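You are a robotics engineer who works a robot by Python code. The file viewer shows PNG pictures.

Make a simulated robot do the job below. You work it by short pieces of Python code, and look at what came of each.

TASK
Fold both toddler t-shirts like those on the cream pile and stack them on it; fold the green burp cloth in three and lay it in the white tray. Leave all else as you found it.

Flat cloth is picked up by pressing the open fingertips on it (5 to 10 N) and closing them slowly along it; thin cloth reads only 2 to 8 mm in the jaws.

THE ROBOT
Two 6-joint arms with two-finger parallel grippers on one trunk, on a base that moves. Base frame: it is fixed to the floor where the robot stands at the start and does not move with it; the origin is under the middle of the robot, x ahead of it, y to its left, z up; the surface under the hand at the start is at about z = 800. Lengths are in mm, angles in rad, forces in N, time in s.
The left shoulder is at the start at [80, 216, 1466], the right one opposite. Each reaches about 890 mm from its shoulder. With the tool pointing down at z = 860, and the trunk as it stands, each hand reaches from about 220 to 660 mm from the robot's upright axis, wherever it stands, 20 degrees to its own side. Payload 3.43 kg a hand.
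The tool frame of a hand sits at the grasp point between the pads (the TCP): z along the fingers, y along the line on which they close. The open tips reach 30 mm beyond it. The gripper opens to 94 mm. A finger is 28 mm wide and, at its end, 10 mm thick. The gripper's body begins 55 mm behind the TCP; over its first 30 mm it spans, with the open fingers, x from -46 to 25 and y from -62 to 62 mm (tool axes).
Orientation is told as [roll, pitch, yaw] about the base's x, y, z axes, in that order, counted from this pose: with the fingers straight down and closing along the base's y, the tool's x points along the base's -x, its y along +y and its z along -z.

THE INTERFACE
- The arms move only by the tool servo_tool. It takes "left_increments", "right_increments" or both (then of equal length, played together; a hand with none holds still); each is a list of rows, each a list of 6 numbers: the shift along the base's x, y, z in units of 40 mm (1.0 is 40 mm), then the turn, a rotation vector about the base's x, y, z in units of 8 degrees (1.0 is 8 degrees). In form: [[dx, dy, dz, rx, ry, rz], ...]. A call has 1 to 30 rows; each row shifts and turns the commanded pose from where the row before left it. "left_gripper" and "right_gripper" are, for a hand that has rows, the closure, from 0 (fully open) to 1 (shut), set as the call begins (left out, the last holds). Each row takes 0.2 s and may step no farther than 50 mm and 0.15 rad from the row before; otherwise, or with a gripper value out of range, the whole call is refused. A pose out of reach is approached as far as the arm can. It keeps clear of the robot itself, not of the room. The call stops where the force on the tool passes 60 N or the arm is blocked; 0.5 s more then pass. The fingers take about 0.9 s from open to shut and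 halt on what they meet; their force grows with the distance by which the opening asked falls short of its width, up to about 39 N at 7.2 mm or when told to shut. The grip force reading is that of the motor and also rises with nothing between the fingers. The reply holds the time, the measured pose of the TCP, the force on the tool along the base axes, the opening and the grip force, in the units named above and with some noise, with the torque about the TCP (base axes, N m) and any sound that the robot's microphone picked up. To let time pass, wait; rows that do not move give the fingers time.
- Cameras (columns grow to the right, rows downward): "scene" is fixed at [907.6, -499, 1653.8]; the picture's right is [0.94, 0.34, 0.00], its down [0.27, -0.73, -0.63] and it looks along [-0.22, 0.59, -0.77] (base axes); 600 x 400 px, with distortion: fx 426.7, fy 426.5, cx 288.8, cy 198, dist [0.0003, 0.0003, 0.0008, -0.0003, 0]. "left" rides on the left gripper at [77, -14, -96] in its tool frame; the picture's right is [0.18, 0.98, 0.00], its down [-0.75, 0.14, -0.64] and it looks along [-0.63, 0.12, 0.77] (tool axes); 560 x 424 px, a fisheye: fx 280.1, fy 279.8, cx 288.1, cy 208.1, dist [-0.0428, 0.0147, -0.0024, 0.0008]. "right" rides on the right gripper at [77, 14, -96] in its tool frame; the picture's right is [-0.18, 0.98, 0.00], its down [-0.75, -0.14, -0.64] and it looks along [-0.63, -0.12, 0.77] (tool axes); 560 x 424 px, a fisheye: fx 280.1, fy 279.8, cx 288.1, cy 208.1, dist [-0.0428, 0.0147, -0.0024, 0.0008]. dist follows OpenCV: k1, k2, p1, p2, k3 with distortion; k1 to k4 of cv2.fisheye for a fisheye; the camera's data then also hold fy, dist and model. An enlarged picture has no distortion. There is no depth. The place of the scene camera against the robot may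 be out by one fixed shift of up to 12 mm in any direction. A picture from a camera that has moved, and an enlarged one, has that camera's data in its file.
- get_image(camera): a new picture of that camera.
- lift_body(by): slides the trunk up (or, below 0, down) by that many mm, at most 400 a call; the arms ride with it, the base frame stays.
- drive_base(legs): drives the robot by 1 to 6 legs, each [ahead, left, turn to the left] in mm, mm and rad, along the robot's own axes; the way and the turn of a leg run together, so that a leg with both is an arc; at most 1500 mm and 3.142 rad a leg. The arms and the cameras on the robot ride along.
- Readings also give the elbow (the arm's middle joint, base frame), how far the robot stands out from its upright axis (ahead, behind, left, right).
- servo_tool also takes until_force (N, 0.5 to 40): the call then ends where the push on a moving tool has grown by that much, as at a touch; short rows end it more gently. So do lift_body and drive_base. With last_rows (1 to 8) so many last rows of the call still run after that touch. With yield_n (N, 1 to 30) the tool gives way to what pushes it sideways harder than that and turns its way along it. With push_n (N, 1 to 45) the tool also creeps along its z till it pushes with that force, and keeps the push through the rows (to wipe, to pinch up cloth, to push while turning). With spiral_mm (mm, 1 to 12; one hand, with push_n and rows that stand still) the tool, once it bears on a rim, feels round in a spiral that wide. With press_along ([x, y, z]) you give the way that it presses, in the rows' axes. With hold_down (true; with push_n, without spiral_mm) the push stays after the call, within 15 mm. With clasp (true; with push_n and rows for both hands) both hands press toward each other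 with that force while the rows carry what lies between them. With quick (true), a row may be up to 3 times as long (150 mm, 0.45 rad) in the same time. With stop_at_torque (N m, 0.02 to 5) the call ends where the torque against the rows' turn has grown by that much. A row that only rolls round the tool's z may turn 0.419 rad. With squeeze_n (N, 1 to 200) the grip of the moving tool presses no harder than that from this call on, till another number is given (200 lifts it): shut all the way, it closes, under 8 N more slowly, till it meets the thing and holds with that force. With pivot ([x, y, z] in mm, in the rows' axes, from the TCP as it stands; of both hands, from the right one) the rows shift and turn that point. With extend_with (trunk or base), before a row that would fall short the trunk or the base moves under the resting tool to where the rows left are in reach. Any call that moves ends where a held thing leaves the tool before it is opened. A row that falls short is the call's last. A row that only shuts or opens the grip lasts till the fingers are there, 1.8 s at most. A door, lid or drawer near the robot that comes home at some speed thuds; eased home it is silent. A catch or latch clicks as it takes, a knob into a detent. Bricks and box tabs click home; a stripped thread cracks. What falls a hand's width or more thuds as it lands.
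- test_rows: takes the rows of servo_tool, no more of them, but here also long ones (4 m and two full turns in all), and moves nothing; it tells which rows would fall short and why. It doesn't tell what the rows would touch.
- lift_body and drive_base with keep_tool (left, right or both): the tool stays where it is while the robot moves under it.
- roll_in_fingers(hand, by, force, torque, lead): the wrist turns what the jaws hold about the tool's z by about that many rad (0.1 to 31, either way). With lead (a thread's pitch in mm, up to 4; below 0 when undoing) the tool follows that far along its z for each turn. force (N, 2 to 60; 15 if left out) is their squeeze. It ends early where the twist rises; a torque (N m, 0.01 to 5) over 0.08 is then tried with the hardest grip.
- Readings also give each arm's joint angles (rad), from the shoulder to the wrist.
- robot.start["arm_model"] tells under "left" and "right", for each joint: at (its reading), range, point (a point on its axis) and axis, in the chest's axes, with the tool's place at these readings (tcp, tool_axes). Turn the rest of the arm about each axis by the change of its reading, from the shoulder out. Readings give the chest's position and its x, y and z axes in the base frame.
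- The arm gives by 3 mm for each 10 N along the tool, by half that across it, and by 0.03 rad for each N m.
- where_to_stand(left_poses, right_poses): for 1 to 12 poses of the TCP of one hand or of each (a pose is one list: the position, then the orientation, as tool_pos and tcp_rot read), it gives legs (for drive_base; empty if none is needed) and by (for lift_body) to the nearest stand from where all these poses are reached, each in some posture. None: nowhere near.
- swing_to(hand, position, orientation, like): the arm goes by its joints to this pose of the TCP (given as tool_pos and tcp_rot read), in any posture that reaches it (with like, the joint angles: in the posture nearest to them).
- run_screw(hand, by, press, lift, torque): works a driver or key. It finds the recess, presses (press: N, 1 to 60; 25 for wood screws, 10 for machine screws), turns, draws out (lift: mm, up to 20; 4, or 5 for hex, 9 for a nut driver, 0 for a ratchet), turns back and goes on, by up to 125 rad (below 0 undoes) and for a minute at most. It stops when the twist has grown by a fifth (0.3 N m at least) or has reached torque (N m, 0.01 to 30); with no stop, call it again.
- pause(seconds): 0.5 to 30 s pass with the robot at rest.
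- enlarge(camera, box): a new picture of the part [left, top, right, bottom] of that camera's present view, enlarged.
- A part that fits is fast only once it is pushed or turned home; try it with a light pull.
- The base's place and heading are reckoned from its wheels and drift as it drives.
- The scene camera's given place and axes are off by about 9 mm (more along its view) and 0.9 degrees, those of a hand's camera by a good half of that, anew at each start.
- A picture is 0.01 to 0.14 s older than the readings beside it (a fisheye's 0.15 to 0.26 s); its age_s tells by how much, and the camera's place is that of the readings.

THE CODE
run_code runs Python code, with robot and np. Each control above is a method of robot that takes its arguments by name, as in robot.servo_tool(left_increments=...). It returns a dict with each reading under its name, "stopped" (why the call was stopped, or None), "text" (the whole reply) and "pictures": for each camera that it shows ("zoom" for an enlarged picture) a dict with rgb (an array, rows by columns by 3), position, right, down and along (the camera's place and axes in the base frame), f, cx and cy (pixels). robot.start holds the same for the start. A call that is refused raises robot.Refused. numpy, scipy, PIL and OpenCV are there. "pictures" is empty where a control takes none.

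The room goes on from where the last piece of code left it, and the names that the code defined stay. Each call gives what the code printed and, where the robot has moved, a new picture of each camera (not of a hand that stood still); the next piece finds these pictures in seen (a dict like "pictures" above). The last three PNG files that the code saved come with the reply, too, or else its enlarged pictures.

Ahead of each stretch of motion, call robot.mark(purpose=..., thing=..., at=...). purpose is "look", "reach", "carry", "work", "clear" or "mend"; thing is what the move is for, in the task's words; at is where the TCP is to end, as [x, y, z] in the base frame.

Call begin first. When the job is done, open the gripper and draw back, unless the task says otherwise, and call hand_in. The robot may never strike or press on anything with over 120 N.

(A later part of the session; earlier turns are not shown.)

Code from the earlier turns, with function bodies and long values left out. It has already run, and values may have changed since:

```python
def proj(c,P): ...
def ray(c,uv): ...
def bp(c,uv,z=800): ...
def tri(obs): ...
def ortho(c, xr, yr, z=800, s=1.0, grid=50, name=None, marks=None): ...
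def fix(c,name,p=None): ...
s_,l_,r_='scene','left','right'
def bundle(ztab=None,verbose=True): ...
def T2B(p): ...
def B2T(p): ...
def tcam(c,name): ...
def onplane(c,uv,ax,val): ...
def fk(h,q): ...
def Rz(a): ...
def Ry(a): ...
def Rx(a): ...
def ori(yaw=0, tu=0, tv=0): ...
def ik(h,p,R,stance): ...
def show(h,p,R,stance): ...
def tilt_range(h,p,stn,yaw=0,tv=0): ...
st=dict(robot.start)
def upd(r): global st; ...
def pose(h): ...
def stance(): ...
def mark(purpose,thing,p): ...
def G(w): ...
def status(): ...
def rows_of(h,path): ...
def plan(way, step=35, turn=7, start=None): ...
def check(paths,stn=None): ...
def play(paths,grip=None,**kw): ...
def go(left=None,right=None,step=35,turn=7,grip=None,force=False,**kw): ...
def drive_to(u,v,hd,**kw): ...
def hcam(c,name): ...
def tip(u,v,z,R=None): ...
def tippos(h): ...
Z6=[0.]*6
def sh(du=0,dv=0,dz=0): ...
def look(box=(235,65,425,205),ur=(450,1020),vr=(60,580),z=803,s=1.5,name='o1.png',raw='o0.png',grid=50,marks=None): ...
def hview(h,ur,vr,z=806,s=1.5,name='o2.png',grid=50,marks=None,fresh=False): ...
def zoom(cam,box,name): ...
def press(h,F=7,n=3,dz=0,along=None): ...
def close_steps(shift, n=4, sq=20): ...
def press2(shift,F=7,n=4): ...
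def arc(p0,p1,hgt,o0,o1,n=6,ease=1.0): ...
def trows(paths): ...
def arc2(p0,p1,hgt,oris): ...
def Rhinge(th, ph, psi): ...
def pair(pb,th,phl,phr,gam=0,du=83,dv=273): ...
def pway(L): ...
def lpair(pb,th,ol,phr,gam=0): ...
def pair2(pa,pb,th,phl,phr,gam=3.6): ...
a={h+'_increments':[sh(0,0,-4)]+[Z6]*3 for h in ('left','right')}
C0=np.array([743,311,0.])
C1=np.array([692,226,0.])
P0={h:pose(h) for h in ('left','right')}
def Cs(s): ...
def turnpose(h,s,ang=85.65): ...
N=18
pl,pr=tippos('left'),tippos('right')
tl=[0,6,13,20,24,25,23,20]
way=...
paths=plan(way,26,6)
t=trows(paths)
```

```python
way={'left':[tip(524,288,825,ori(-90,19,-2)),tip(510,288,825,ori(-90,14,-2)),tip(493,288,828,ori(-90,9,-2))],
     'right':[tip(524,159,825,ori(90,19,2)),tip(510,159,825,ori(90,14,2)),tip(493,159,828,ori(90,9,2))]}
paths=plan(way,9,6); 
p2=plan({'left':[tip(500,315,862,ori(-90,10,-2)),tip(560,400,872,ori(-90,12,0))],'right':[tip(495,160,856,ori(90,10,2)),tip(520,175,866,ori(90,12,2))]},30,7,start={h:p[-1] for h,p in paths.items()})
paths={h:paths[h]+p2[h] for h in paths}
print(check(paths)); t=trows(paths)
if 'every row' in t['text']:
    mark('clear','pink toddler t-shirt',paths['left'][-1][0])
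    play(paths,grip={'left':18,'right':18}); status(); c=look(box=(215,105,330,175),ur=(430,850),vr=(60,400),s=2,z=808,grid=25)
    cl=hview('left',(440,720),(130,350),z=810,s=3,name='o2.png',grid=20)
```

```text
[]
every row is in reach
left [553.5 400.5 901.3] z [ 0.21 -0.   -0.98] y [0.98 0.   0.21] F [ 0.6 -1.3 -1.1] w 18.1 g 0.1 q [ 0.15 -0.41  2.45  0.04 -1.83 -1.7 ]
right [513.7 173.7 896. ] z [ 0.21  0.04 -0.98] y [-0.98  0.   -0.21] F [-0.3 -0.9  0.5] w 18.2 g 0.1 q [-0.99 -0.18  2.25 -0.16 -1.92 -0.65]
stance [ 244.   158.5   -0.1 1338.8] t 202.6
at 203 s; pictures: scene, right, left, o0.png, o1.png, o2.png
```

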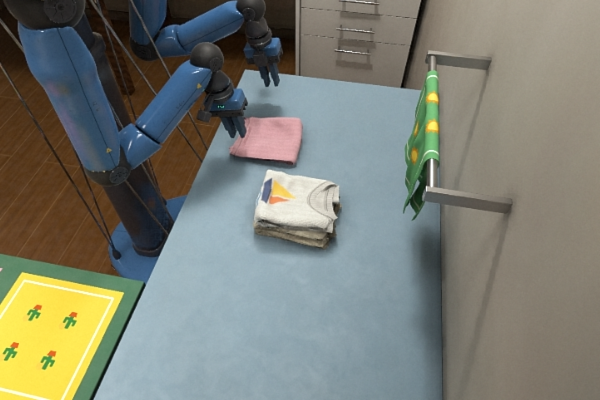

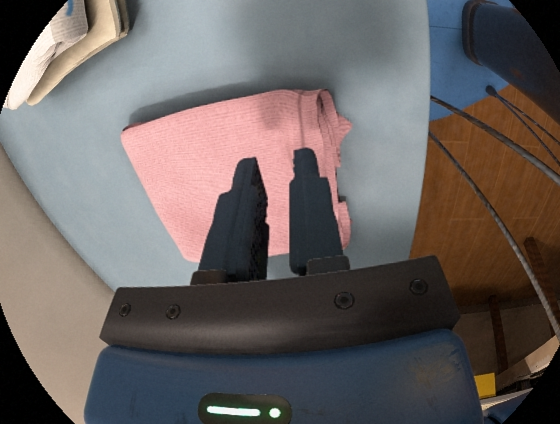

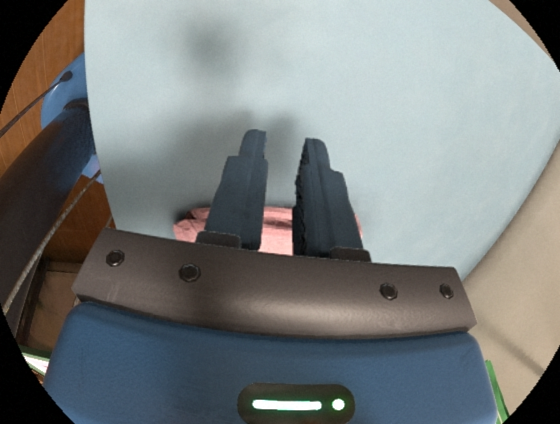

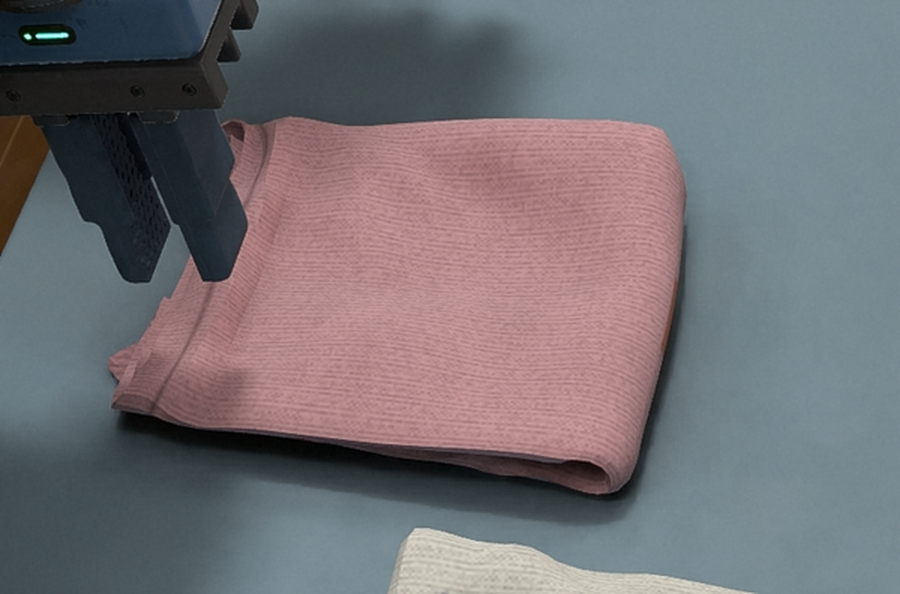

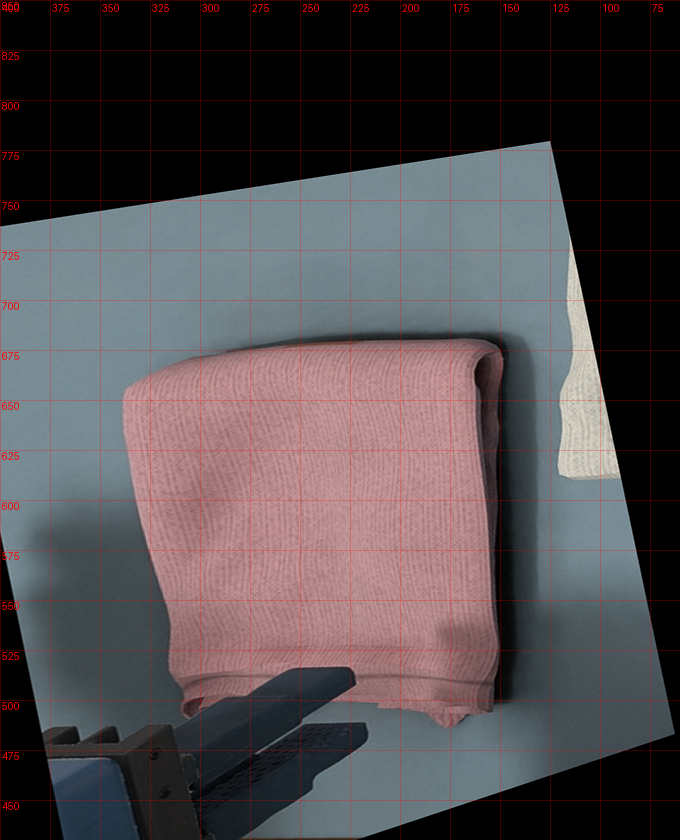

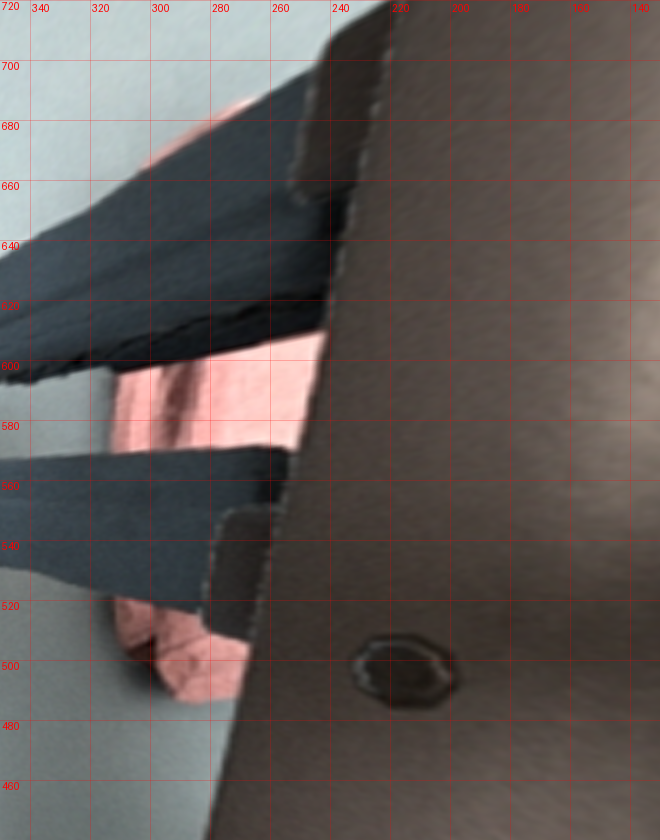

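```python
mark('reach','pink toddler t-shirt',(668,226,836))
upd(robot.lift_body(by=135,keep_tool='both'))
way={'right':[tip(620,220,862,ori(90,-3)),tip(662,226,842,ori(90,-8)),tip(665,226,810,ori(90,-9))]}
paths=plan(way,30,7); print(check(paths))
play(paths,grip={'right':56})
press('right',6,4,-3); print(tippos('right'),st['right_ft_force'])
close_steps({'right':(-20,0,2.0)},n=5,sq=25)
status()
z=zoom('scene',(215,105,330,175),'o3.png')
```

```text
[]
[664.77 226.18 805.69] [0.4, -1.0, 3.8]
[('right', 45.4, 3.2, np.float64(806.4))] 209.0
[('right', 34.4, 2.4, np.float64(806.8))] 209.7
[('right', 24.1, 1.7, np.float64(807.5))] 210.4
[('right', 13.6, 3.6, np.float64(808.5))] 211.4
[('right', 8.5, 4.8, np.float64(809.2))] 212.0
left [554.1 400.4 901. ] z [ 0.21 -0.   -0.98] y [0.98 0.   0.21] F [-1.5  1.3 -1.3] w 18.1 g 0.1 q [ 0.14 -0.46  2.05  0.04 -1.38 -1.72]
right [649.7 226.3 838.8] z [-0.16 -0.   -0.99] y [-0.99 -0.    0.16] F [1.6 1.7 4.8] w 8.5 g 19.3 q [-0.67  0.34  1.03  0.1  -1.49 -0.92]
stance [ 244.4  158.7   -0.1 1473.6] t 212.0
at 212 s; pictures: scene, right, o3.png
```

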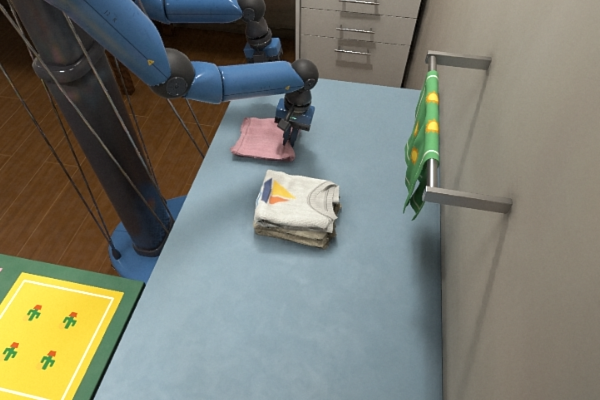

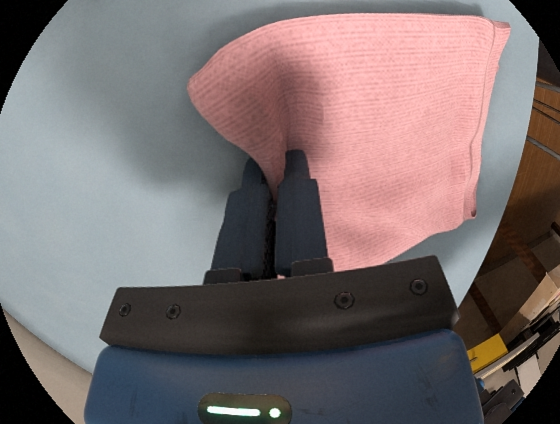

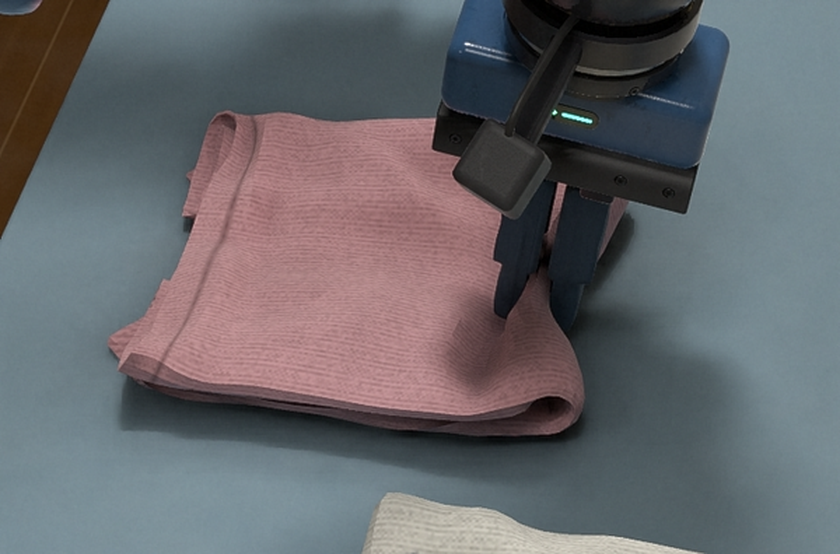

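```python
mark('carry','pink toddler t-shirt',(635,-8,905))
go(right=[tip(640,226,870,ori(90,-2)),tip(642,224,962,ori(90,14)),tip(710,175,1035,ori(90,28)),tip(810,60,1045,ori(90,42)),tip(862,-4,1030,ori(90,52)),tip(866,-7,1005,ori(90,56))],step=26,turn=6)
status()
z1=zoom('scene',(255,90,425,250),'o3.png')
z2=zoom('right',(180,0,560,280),'o1.png')
```

```text
left [554.3 400.5 900.9] z [ 0.21 -0.   -0.98] y [0.98 0.   0.21] F [ 0.5  0.4 -1.8] w 18.1 g 0.1 q [ 0.14 -0.46  2.05  0.04 -1.38 -1.72]
right [ 840.2   -7.1 1018.8] z [ 0.83  0.   -0.56] y [-0.56  0.01 -0.83] F [ 1.3 -4.6  4.6] w 7.1 g 21.4 q [-0.14 -0.02  1.78 -0.16 -0.79 -1.37]
stance [ 244.7  158.7   -0.1 1473.6] t 216.6
at 217 s; pictures: scene, right, o3.png, o1.png
```

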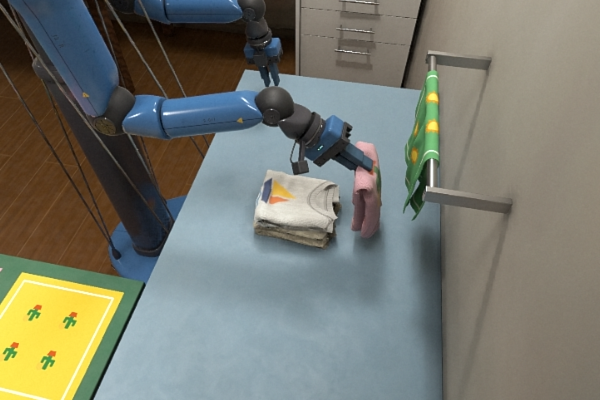

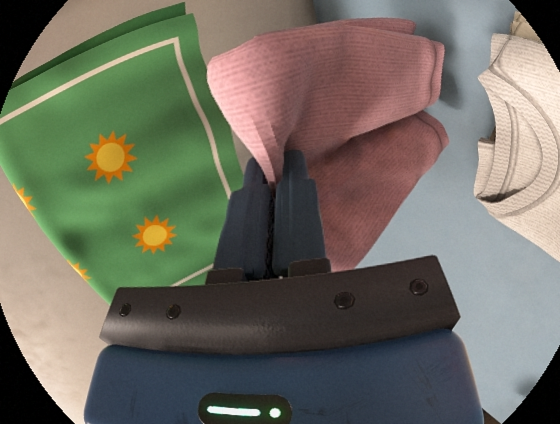

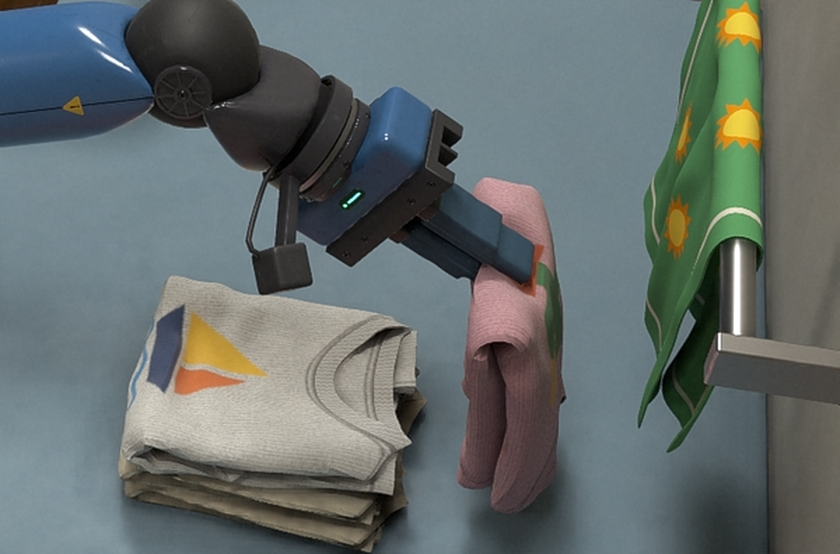

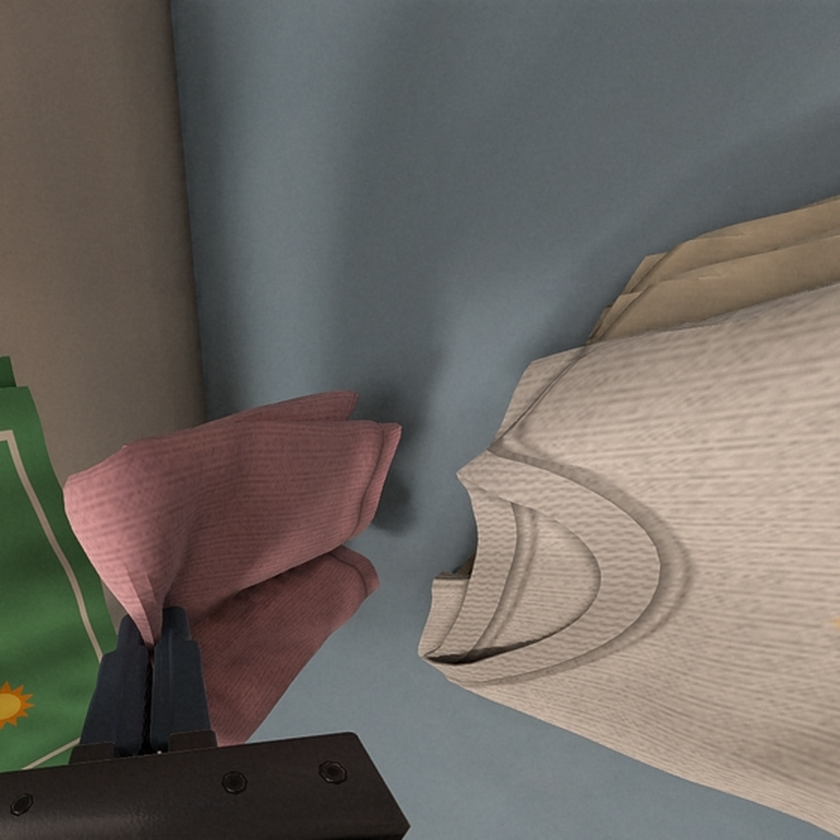

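```python
print('pink hem r',tri([(z1,(461/1.4,487/1.4)),(z2,(401/1.5,426/1.5))]))
print('pink sh r',tri([(z1,(500/1.4,511/1.4)),(z2,(356/1.5,394/1.5))]))
print('white col r',tri([(z1,(412/1.4,446/1.4)),(z2,(457/1.5,473/1.5))]))
print('white col l',tri([(z1,(409/1.4,330/1.4)),(z2,(421/1.5,656/1.5))]))
print('white hem r',tri([(z1,(392/1.4,494/1.4)),(z2,(531/1.5,361/1.5))]))
G_R3=hcam(seen['right'],r_)
```

```text
pink hem r (array([855.01, -53.76, 842.32]), [1.2729218799480675, 1.2729218799479718])
pink sh r (array([881.51, -69.77, 844.85]), [2.1306839481347364, 2.1306839481345983])
white col r (array([819.2 , -35.64, 854.33]), [0.7224743251724177, 0.7224743251723856])
white col l (array([803.52,  61.36, 858.36]), [0.28697034622051887, 0.2869703462204947])
white hem r (array([811.15, -70.87, 846.  ]), [1.2933614674025877, 1.2933614674026517])
at 217 s; pictures: none, as the robot has not moved
```

```python
go(right=[tip(835,-6,988,ori(90,58)),tip(790,-6,964,ori(90,60)),tip(740,-6,930,ori(90,62)),tip(700,-6,907,ori(90,62)),tip(678,-6,899,ori(90,62))],step=20,turn=6)
status()
z1=zoom('scene',(235,140,375,255),'o3.png')
ortho(z1,(590,860),(-130,130),z=872,s=3,grid=20,name='o2.png')
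z2=zoom('right',(100,0,480,300),'o1.png')
```

```text
left [553.9 400.3 901.1] z [ 0.21 -0.   -0.98] y [0.98 0.   0.21] F [-0.  -1.  -1.5] w 18.1 g 0.1 q [ 0.14 -0.46  2.05  0.04 -1.38 -1.72]
right [650.5  -6.8 914. ] z [ 0.88 -0.   -0.47] y [-0.47  0.   -0.88] F [ 1.  -4.5  3.7] w 7.1 g 21.1 q [-0.34 -0.49  1.77 -0.95 -0.37 -0.5 ]
stance [ 244.   158.5   -0.1 1473.6] t 219.9
at 221 s; pictures: scene, right, o3.png, o2.png, o1.png
```

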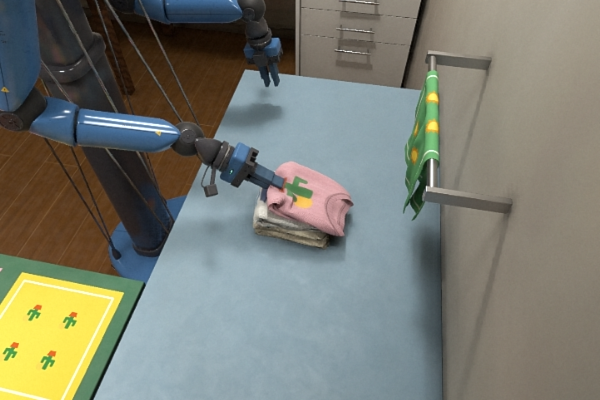

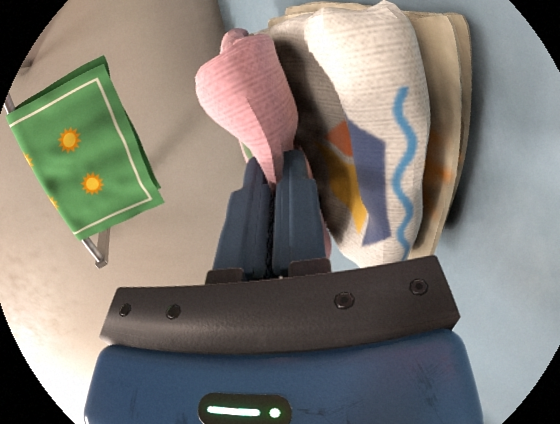

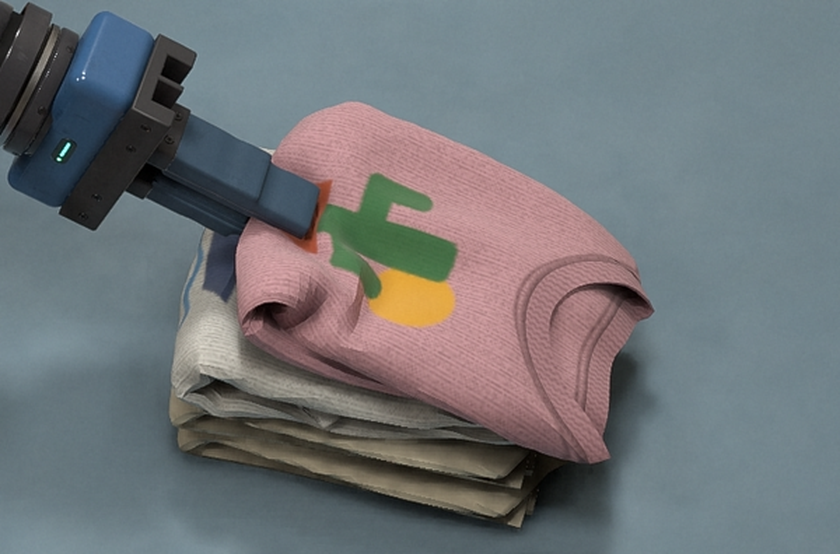

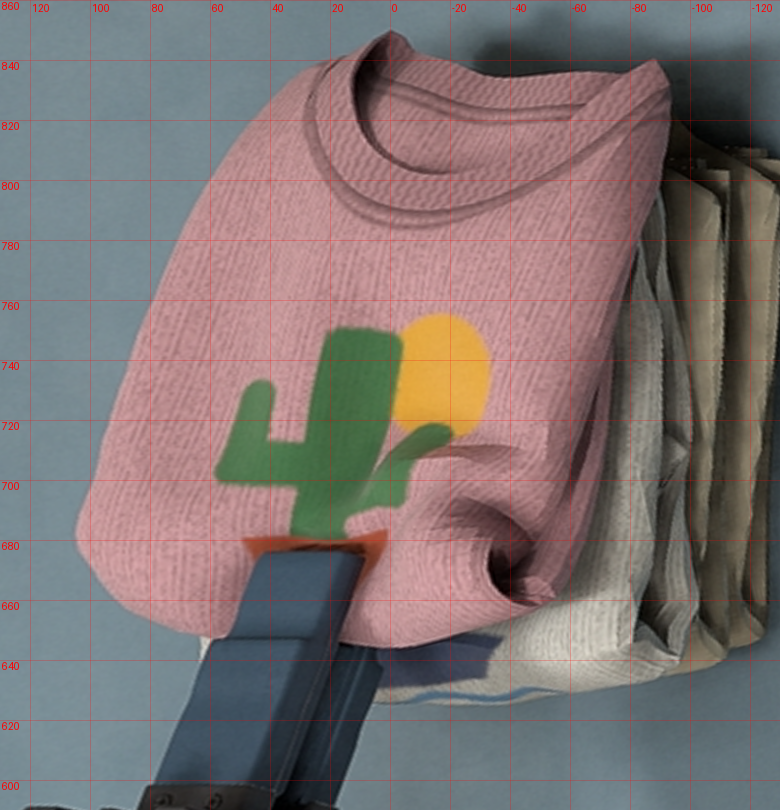

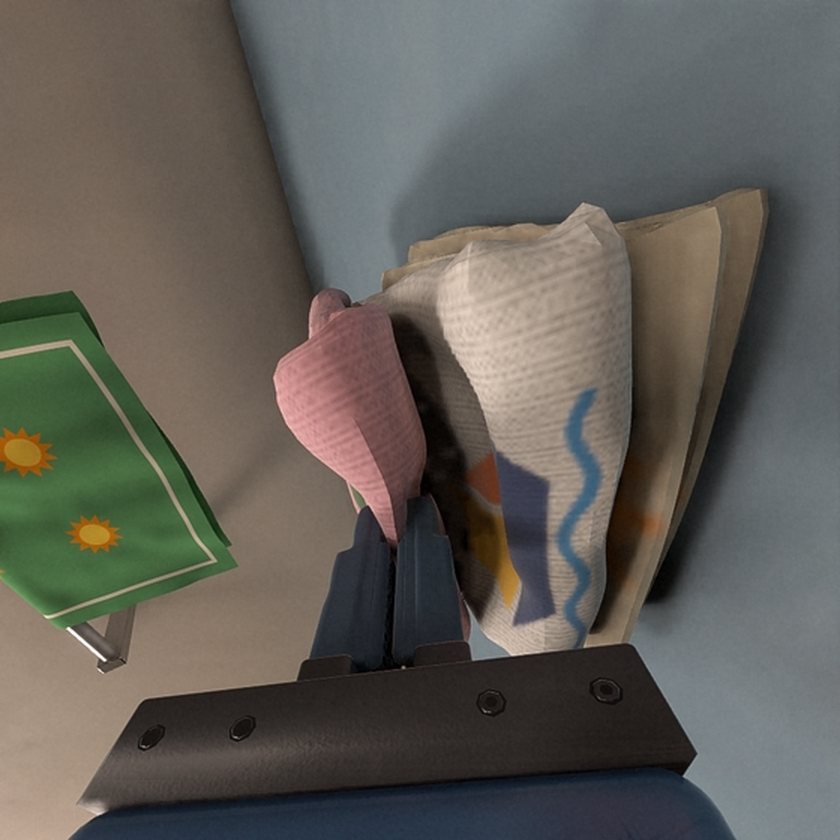

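```python
def rotabout(R,yaw): return Rz(yaw)@R
Rb=ori(90,62)
go(right=[tip(667,-2,897,rotabout(Rb,6)),tip(656,0,894,rotabout(Rb,11))],
   left=[tip(650,290,950,ori(-90,12)),tip(745,165,1000,ori(-90,14))],step=35,turn=4,grip={'left':94})
status()
z1=zoom('scene',(235,140,375,255),'o3.png')
ortho(z1,(590,860),(-130,130),z=872,s=3,grid=20,name='o2.png')
z2=zoom('left',(110,60,410,290),'o1.png')
```

```text
left [ 738.2  164.8 1029.4] z [ 0.24  0.   -0.97] y [ 0.97 -0.    0.24] F [ 0.5 -1.1 -1.4] w 93.9 g 0.0 q [-0.52  0.23  1.78 -0.13 -1.79 -1.09]
right [631.3  -4.4 907.9] z [ 0.87  0.17 -0.47] y [-0.46 -0.09 -0.88] F [ 1.4 -4.4  4.4] w 7.1 g 21.1 q [-0.13 -0.55  1.78  0.37 -0.16 -1.97]
stance [ 244.4  159.    -0.1 1473.6] t 223.8
at 224 s; pictures: scene, right, left, o3.png, o2.png, o1.png
```

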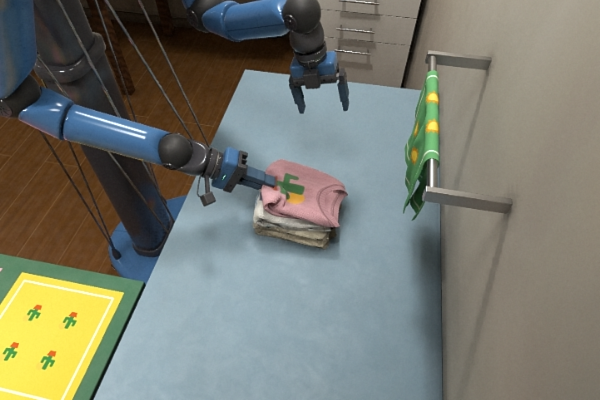

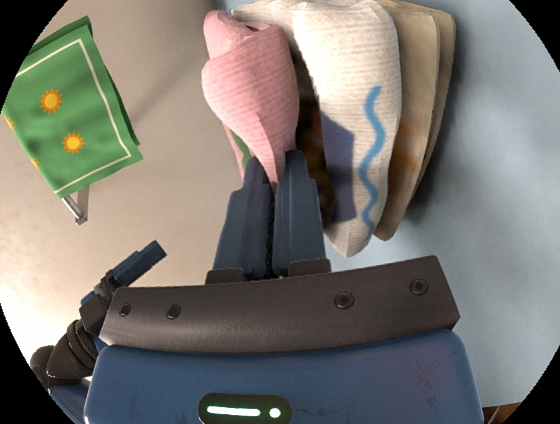

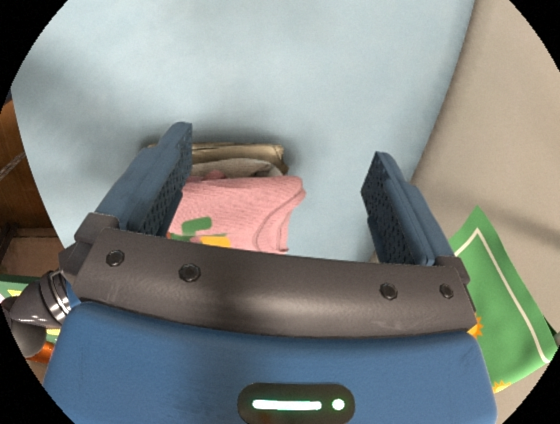

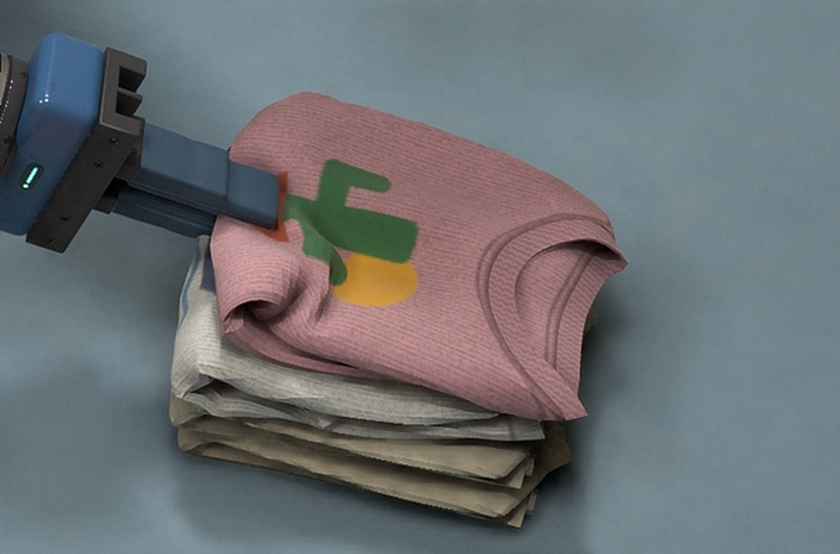

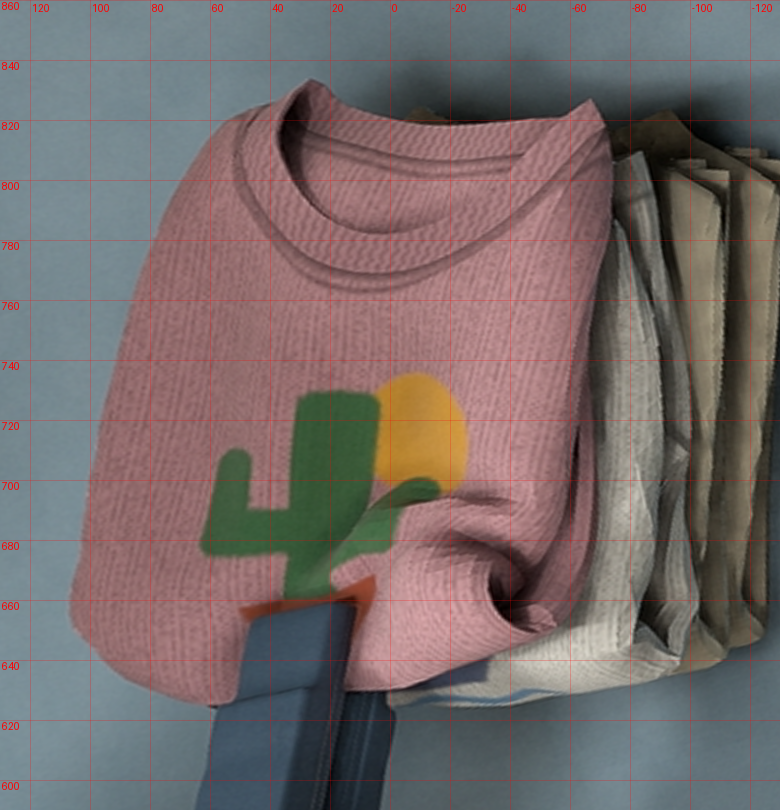

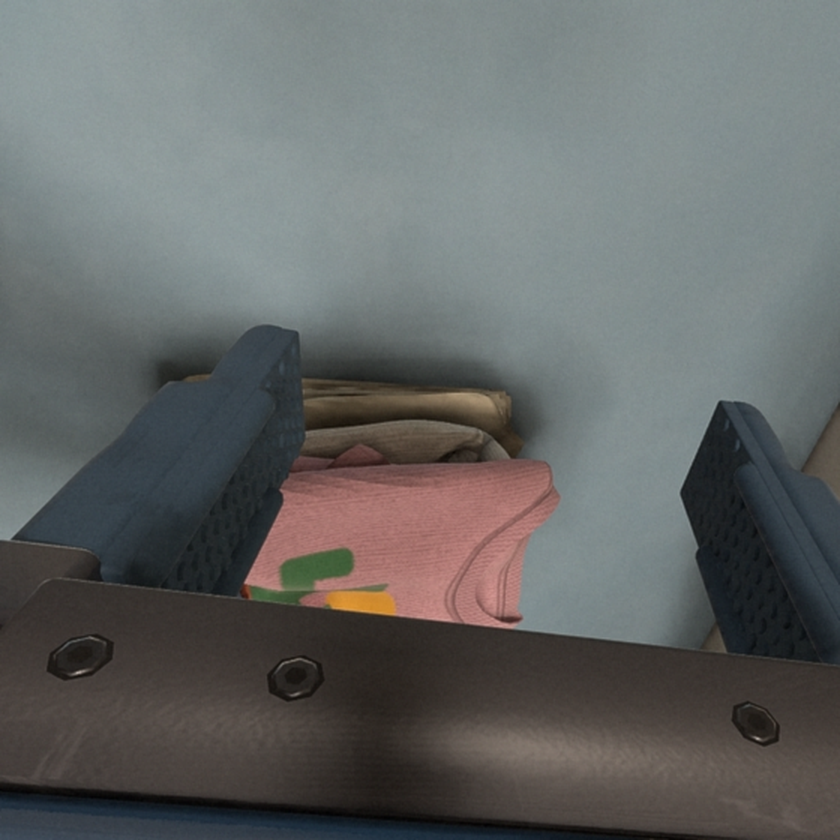

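```python
print('pink col l',tri([(z1,(628/1.4,262/1.4)),(z2,(561/1.5,498/1.5))]))
print('pink col r',tri([(z1,(587/1.4,416/1.4)),(z2,(523/1.5,617/1.5))]))
print('cactus arm',tri([(z1,(388/1.4,184/1.4)),(z2,(353/1.5,558/1.5))]))
z3=zoom('left',(180,130,315,240),'o1.png')
z4=zoom('scene',(248,190,348,252),'o2.png')
G_L3=hcam(seen['left'],l_)
ortho(G_L3,(590,860),(-130,130),z=865,s=3,grid=20,name='o3.png')
```

```text
pink col l (array([832.48,  32.69, 864.13]), [1.7434511098623515, 1.7434511098620546])
pink col r (array([825.94, -66.1 , 869.29]), [1.3866203221812592, 1.3866203221810354])
cactus arm (array([713.06,  26.98, 901.74]), [1.0544791768658461, 1.0544791768659947])
at 225 s; pictures: o1.png, o2.png, o3.png
```

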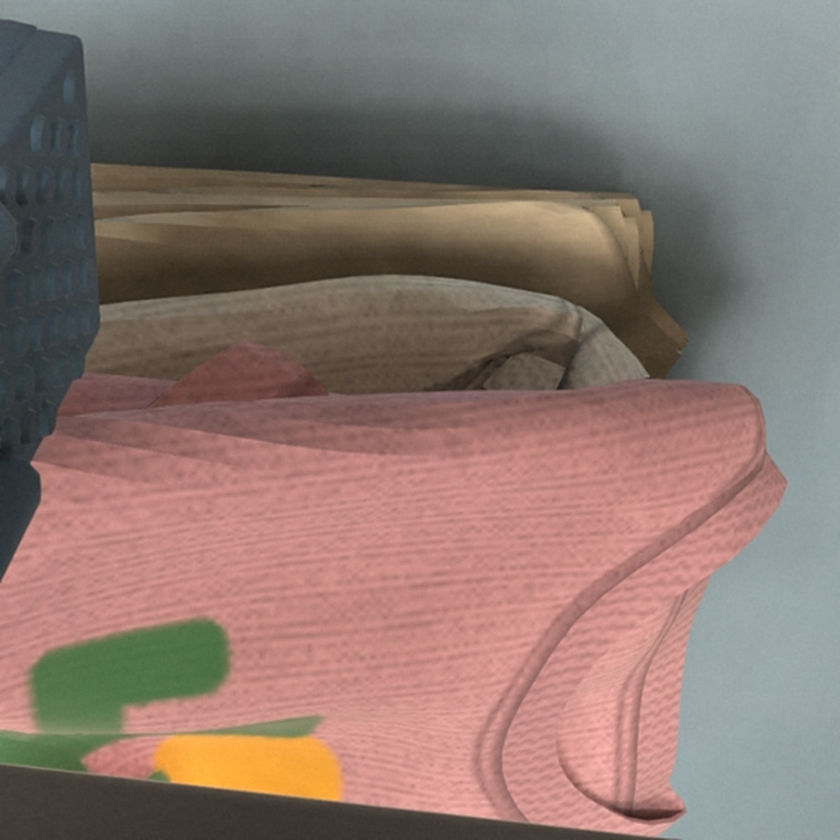

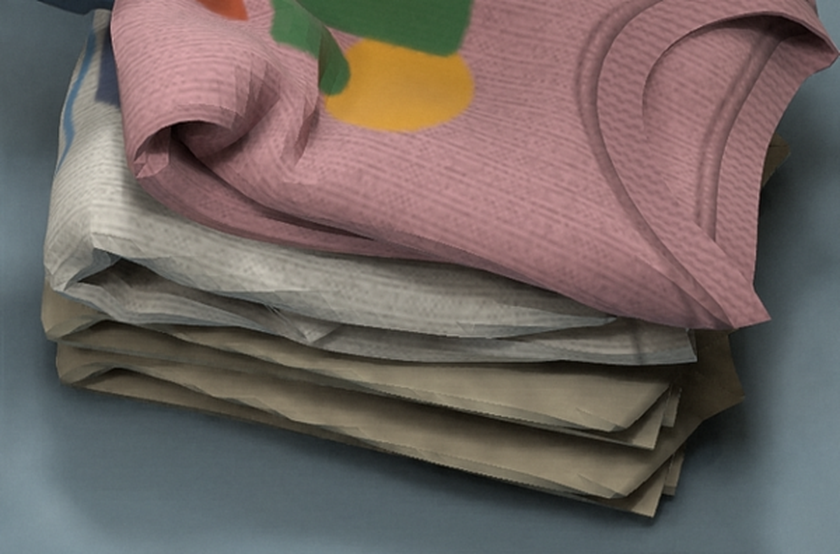

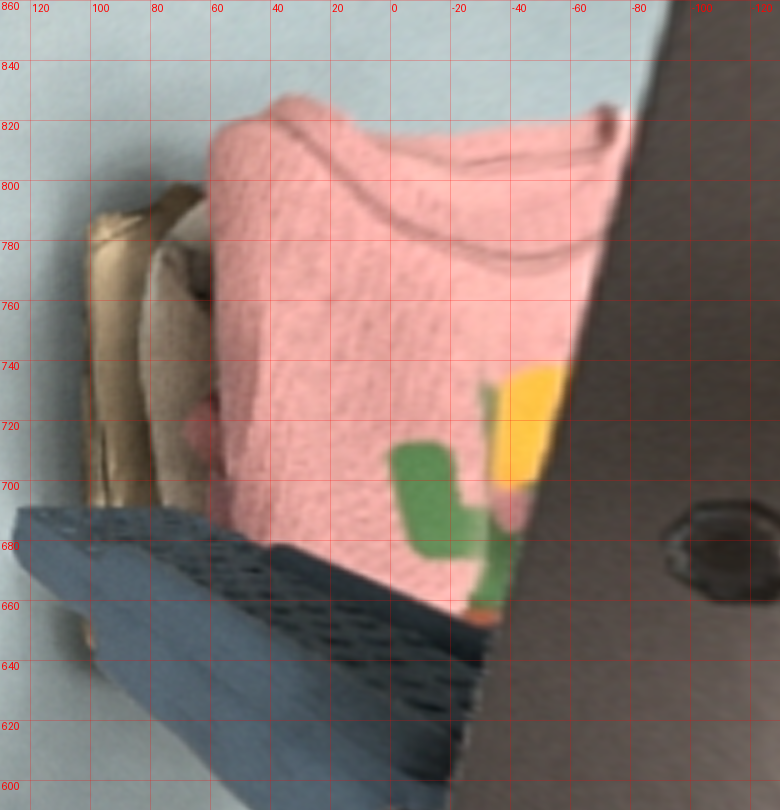

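```python
go(right=[tip(648,2,892,rotabout(ori(90,58),14))],step=6,turn=3)
mark('clear','pink toddler t-shirt',(580,-15,935))
Rr=pose('right')[1]
upd(robot.servo_tool(right_increments=[sh(3.5,1,6),sh(3.5,1,6)],right_gripper=G(36)))
p=tippos('right')
go(right=[tip(p[0]-25,p[1]-3,p[2]+2,rotabout(ori(90,54),11)),tip(p[0]-52,p[1]-8,p[2]+8,ori(94,46,3))],step=14,turn=5)
status()
z1=zoom('scene',(235,140,375,255),'o3.png')
z2=zoom('right',(60,0,440,300),'o2.png')
z3=zoom('left',(160,130,315,250),'o1.png')
```

```text
left [ 738.4  164.6 1029.2] z [ 0.24  0.   -0.97] y [ 0.97 -0.    0.24] F [ 1.1  0.5 -1. ] w 93.9 g 0.1 q [-0.52  0.23  1.78 -0.13 -1.79 -1.09]
right [581.   -5.7 932.8] z [ 0.72  0.04 -0.69] y [-0.69 -0.05 -0.72] F [ 1.8 -3.7  1.2] w 36.1 g 0.1 q [-0.38 -0.65  2.06 -0.37 -0.67 -1.06]
stance [ 244.6  158.4   -0.1 1473.6] t 227.8
at 228 s; pictures: scene, right, o3.png, o2.png, o1.png
```

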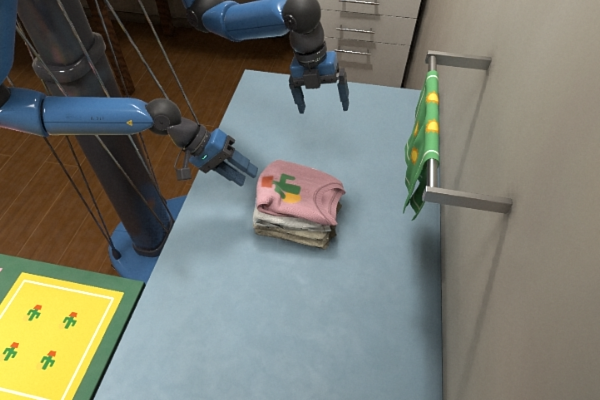

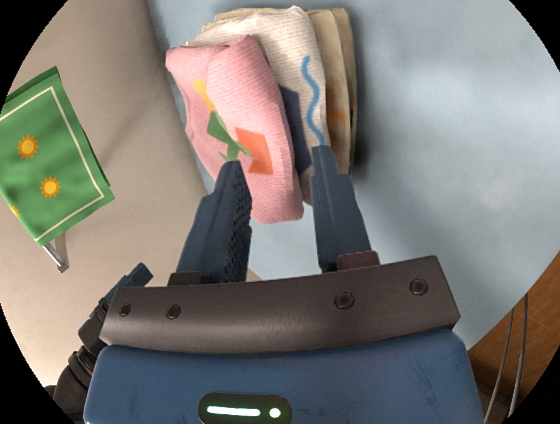

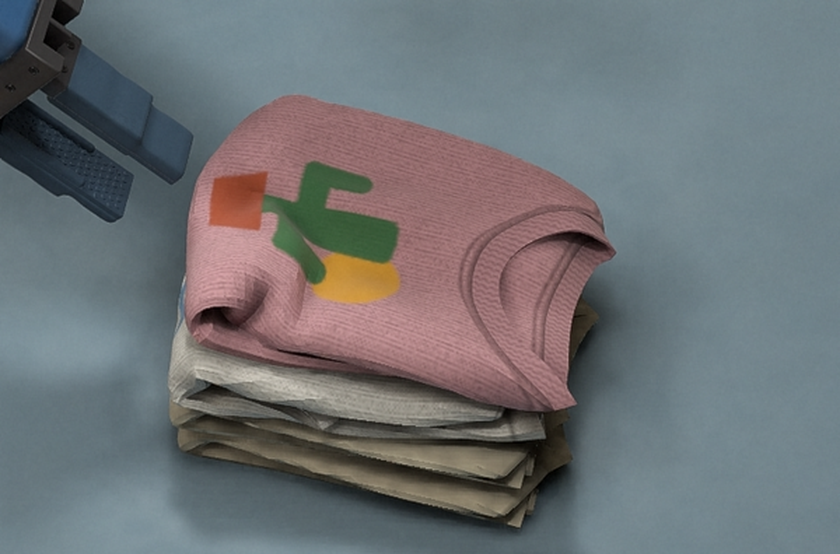

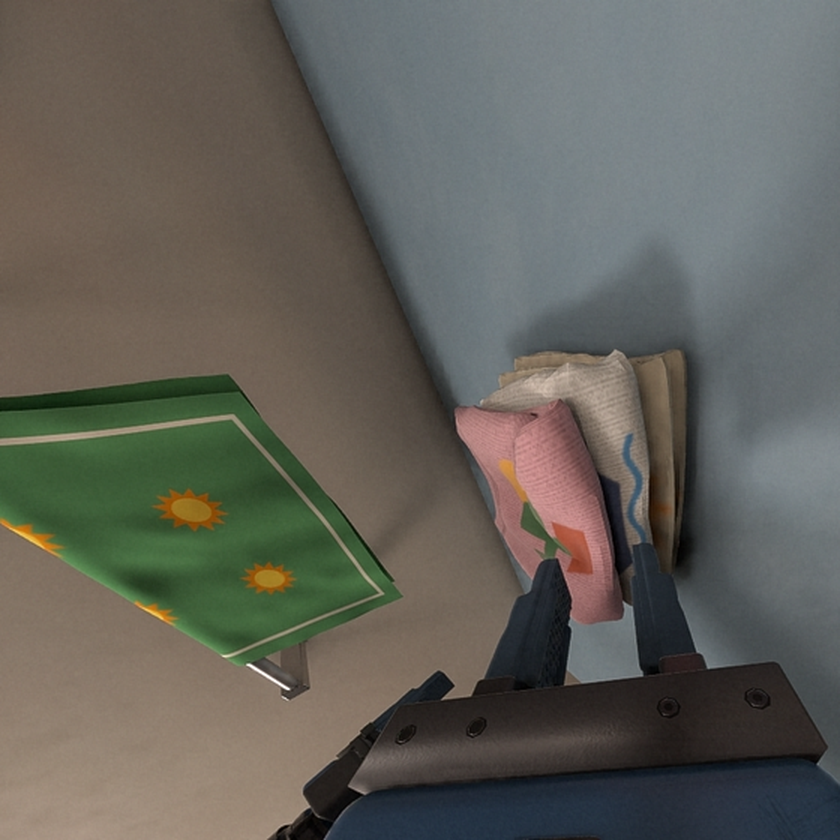

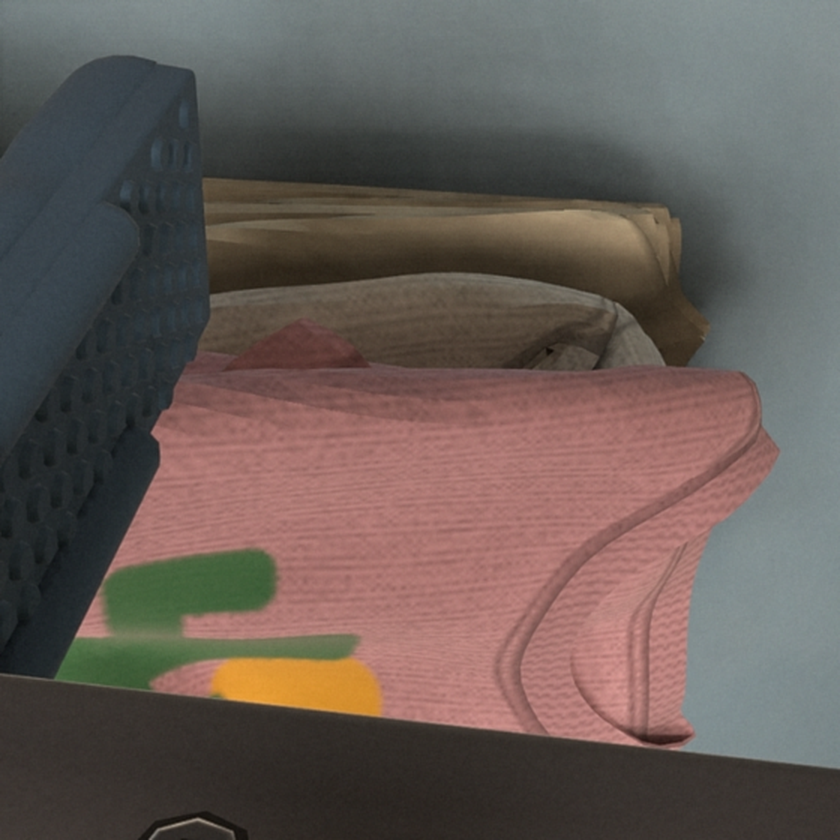

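```python
def T2(a,pa,b,pb):
    ka=840/a['rgb'].shape[1]; kb=840/b['rgb'].shape[1]
    P,e=tri([(a,(pa[0]/ka,pa[1]/ka)),(b,(pb[0]/kb,pb[1]/kb))]); return P.round(1),round(e[0],1)
print('col l',T2(z1,(617,254),z3,(779,450)),'col r',T2(z1,(577,405),z3,(695,735)))
print('sh l',T2(z1,(599,210),z3,(755,380)))
print('fold r',T2(z1,(189,330),z2,(560,402)))
print('pot',T2(z1,(213,177),z2,(584,574)),T2(z1,(209,225),z2,(582,533)),T2(z1,(261,229),z2,(553,524)))
print('arm',T2(z1,(373,184),z3,(277,578)),'trunk top',T2(z1,(398,232),z3,(360,645)),'sun',T2(z1,(399,284),z3,(381,703)))
print('neck',T2(z1,(461,275),z3,(497,665)))
ortho(z3,(590,860),(-130,130),z=845,s=3,grid=20,name='o1.png')
ortho(z2,(590,860),(-130,130),z=870,s=3,grid=20,name='o2.png')
z4=zoom('scene',(248,150,352,252),'o3.png')
```

```text
col l (array([826.7,  35.1, 866.1]), 1.5) col r (array([820.5, -64.4, 874.1]), 1.5)
sh l (array([814.3,  58.9, 869.2]), 1.5)
fold r (array([638.8, -70.9, 889. ]), 1.1)
pot (array([629.5,  15. , 902.3]), 1.2) (array([633.4,  -8.9, 894.6]), 1.1) (array([659.4,  -9.1, 897.7]), 0.7)
arm (array([705. ,  28.1, 898.6]), 1.5) trunk top (array([722.5,   3.3, 895.6]), 1.3) sun (array([728.4, -23.4, 890. ]), 1.4)
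neck (array([756.1, -12.2, 890. ]), 1.5)
at 228 s; pictures: o1.png, o2.png, o3.png
```

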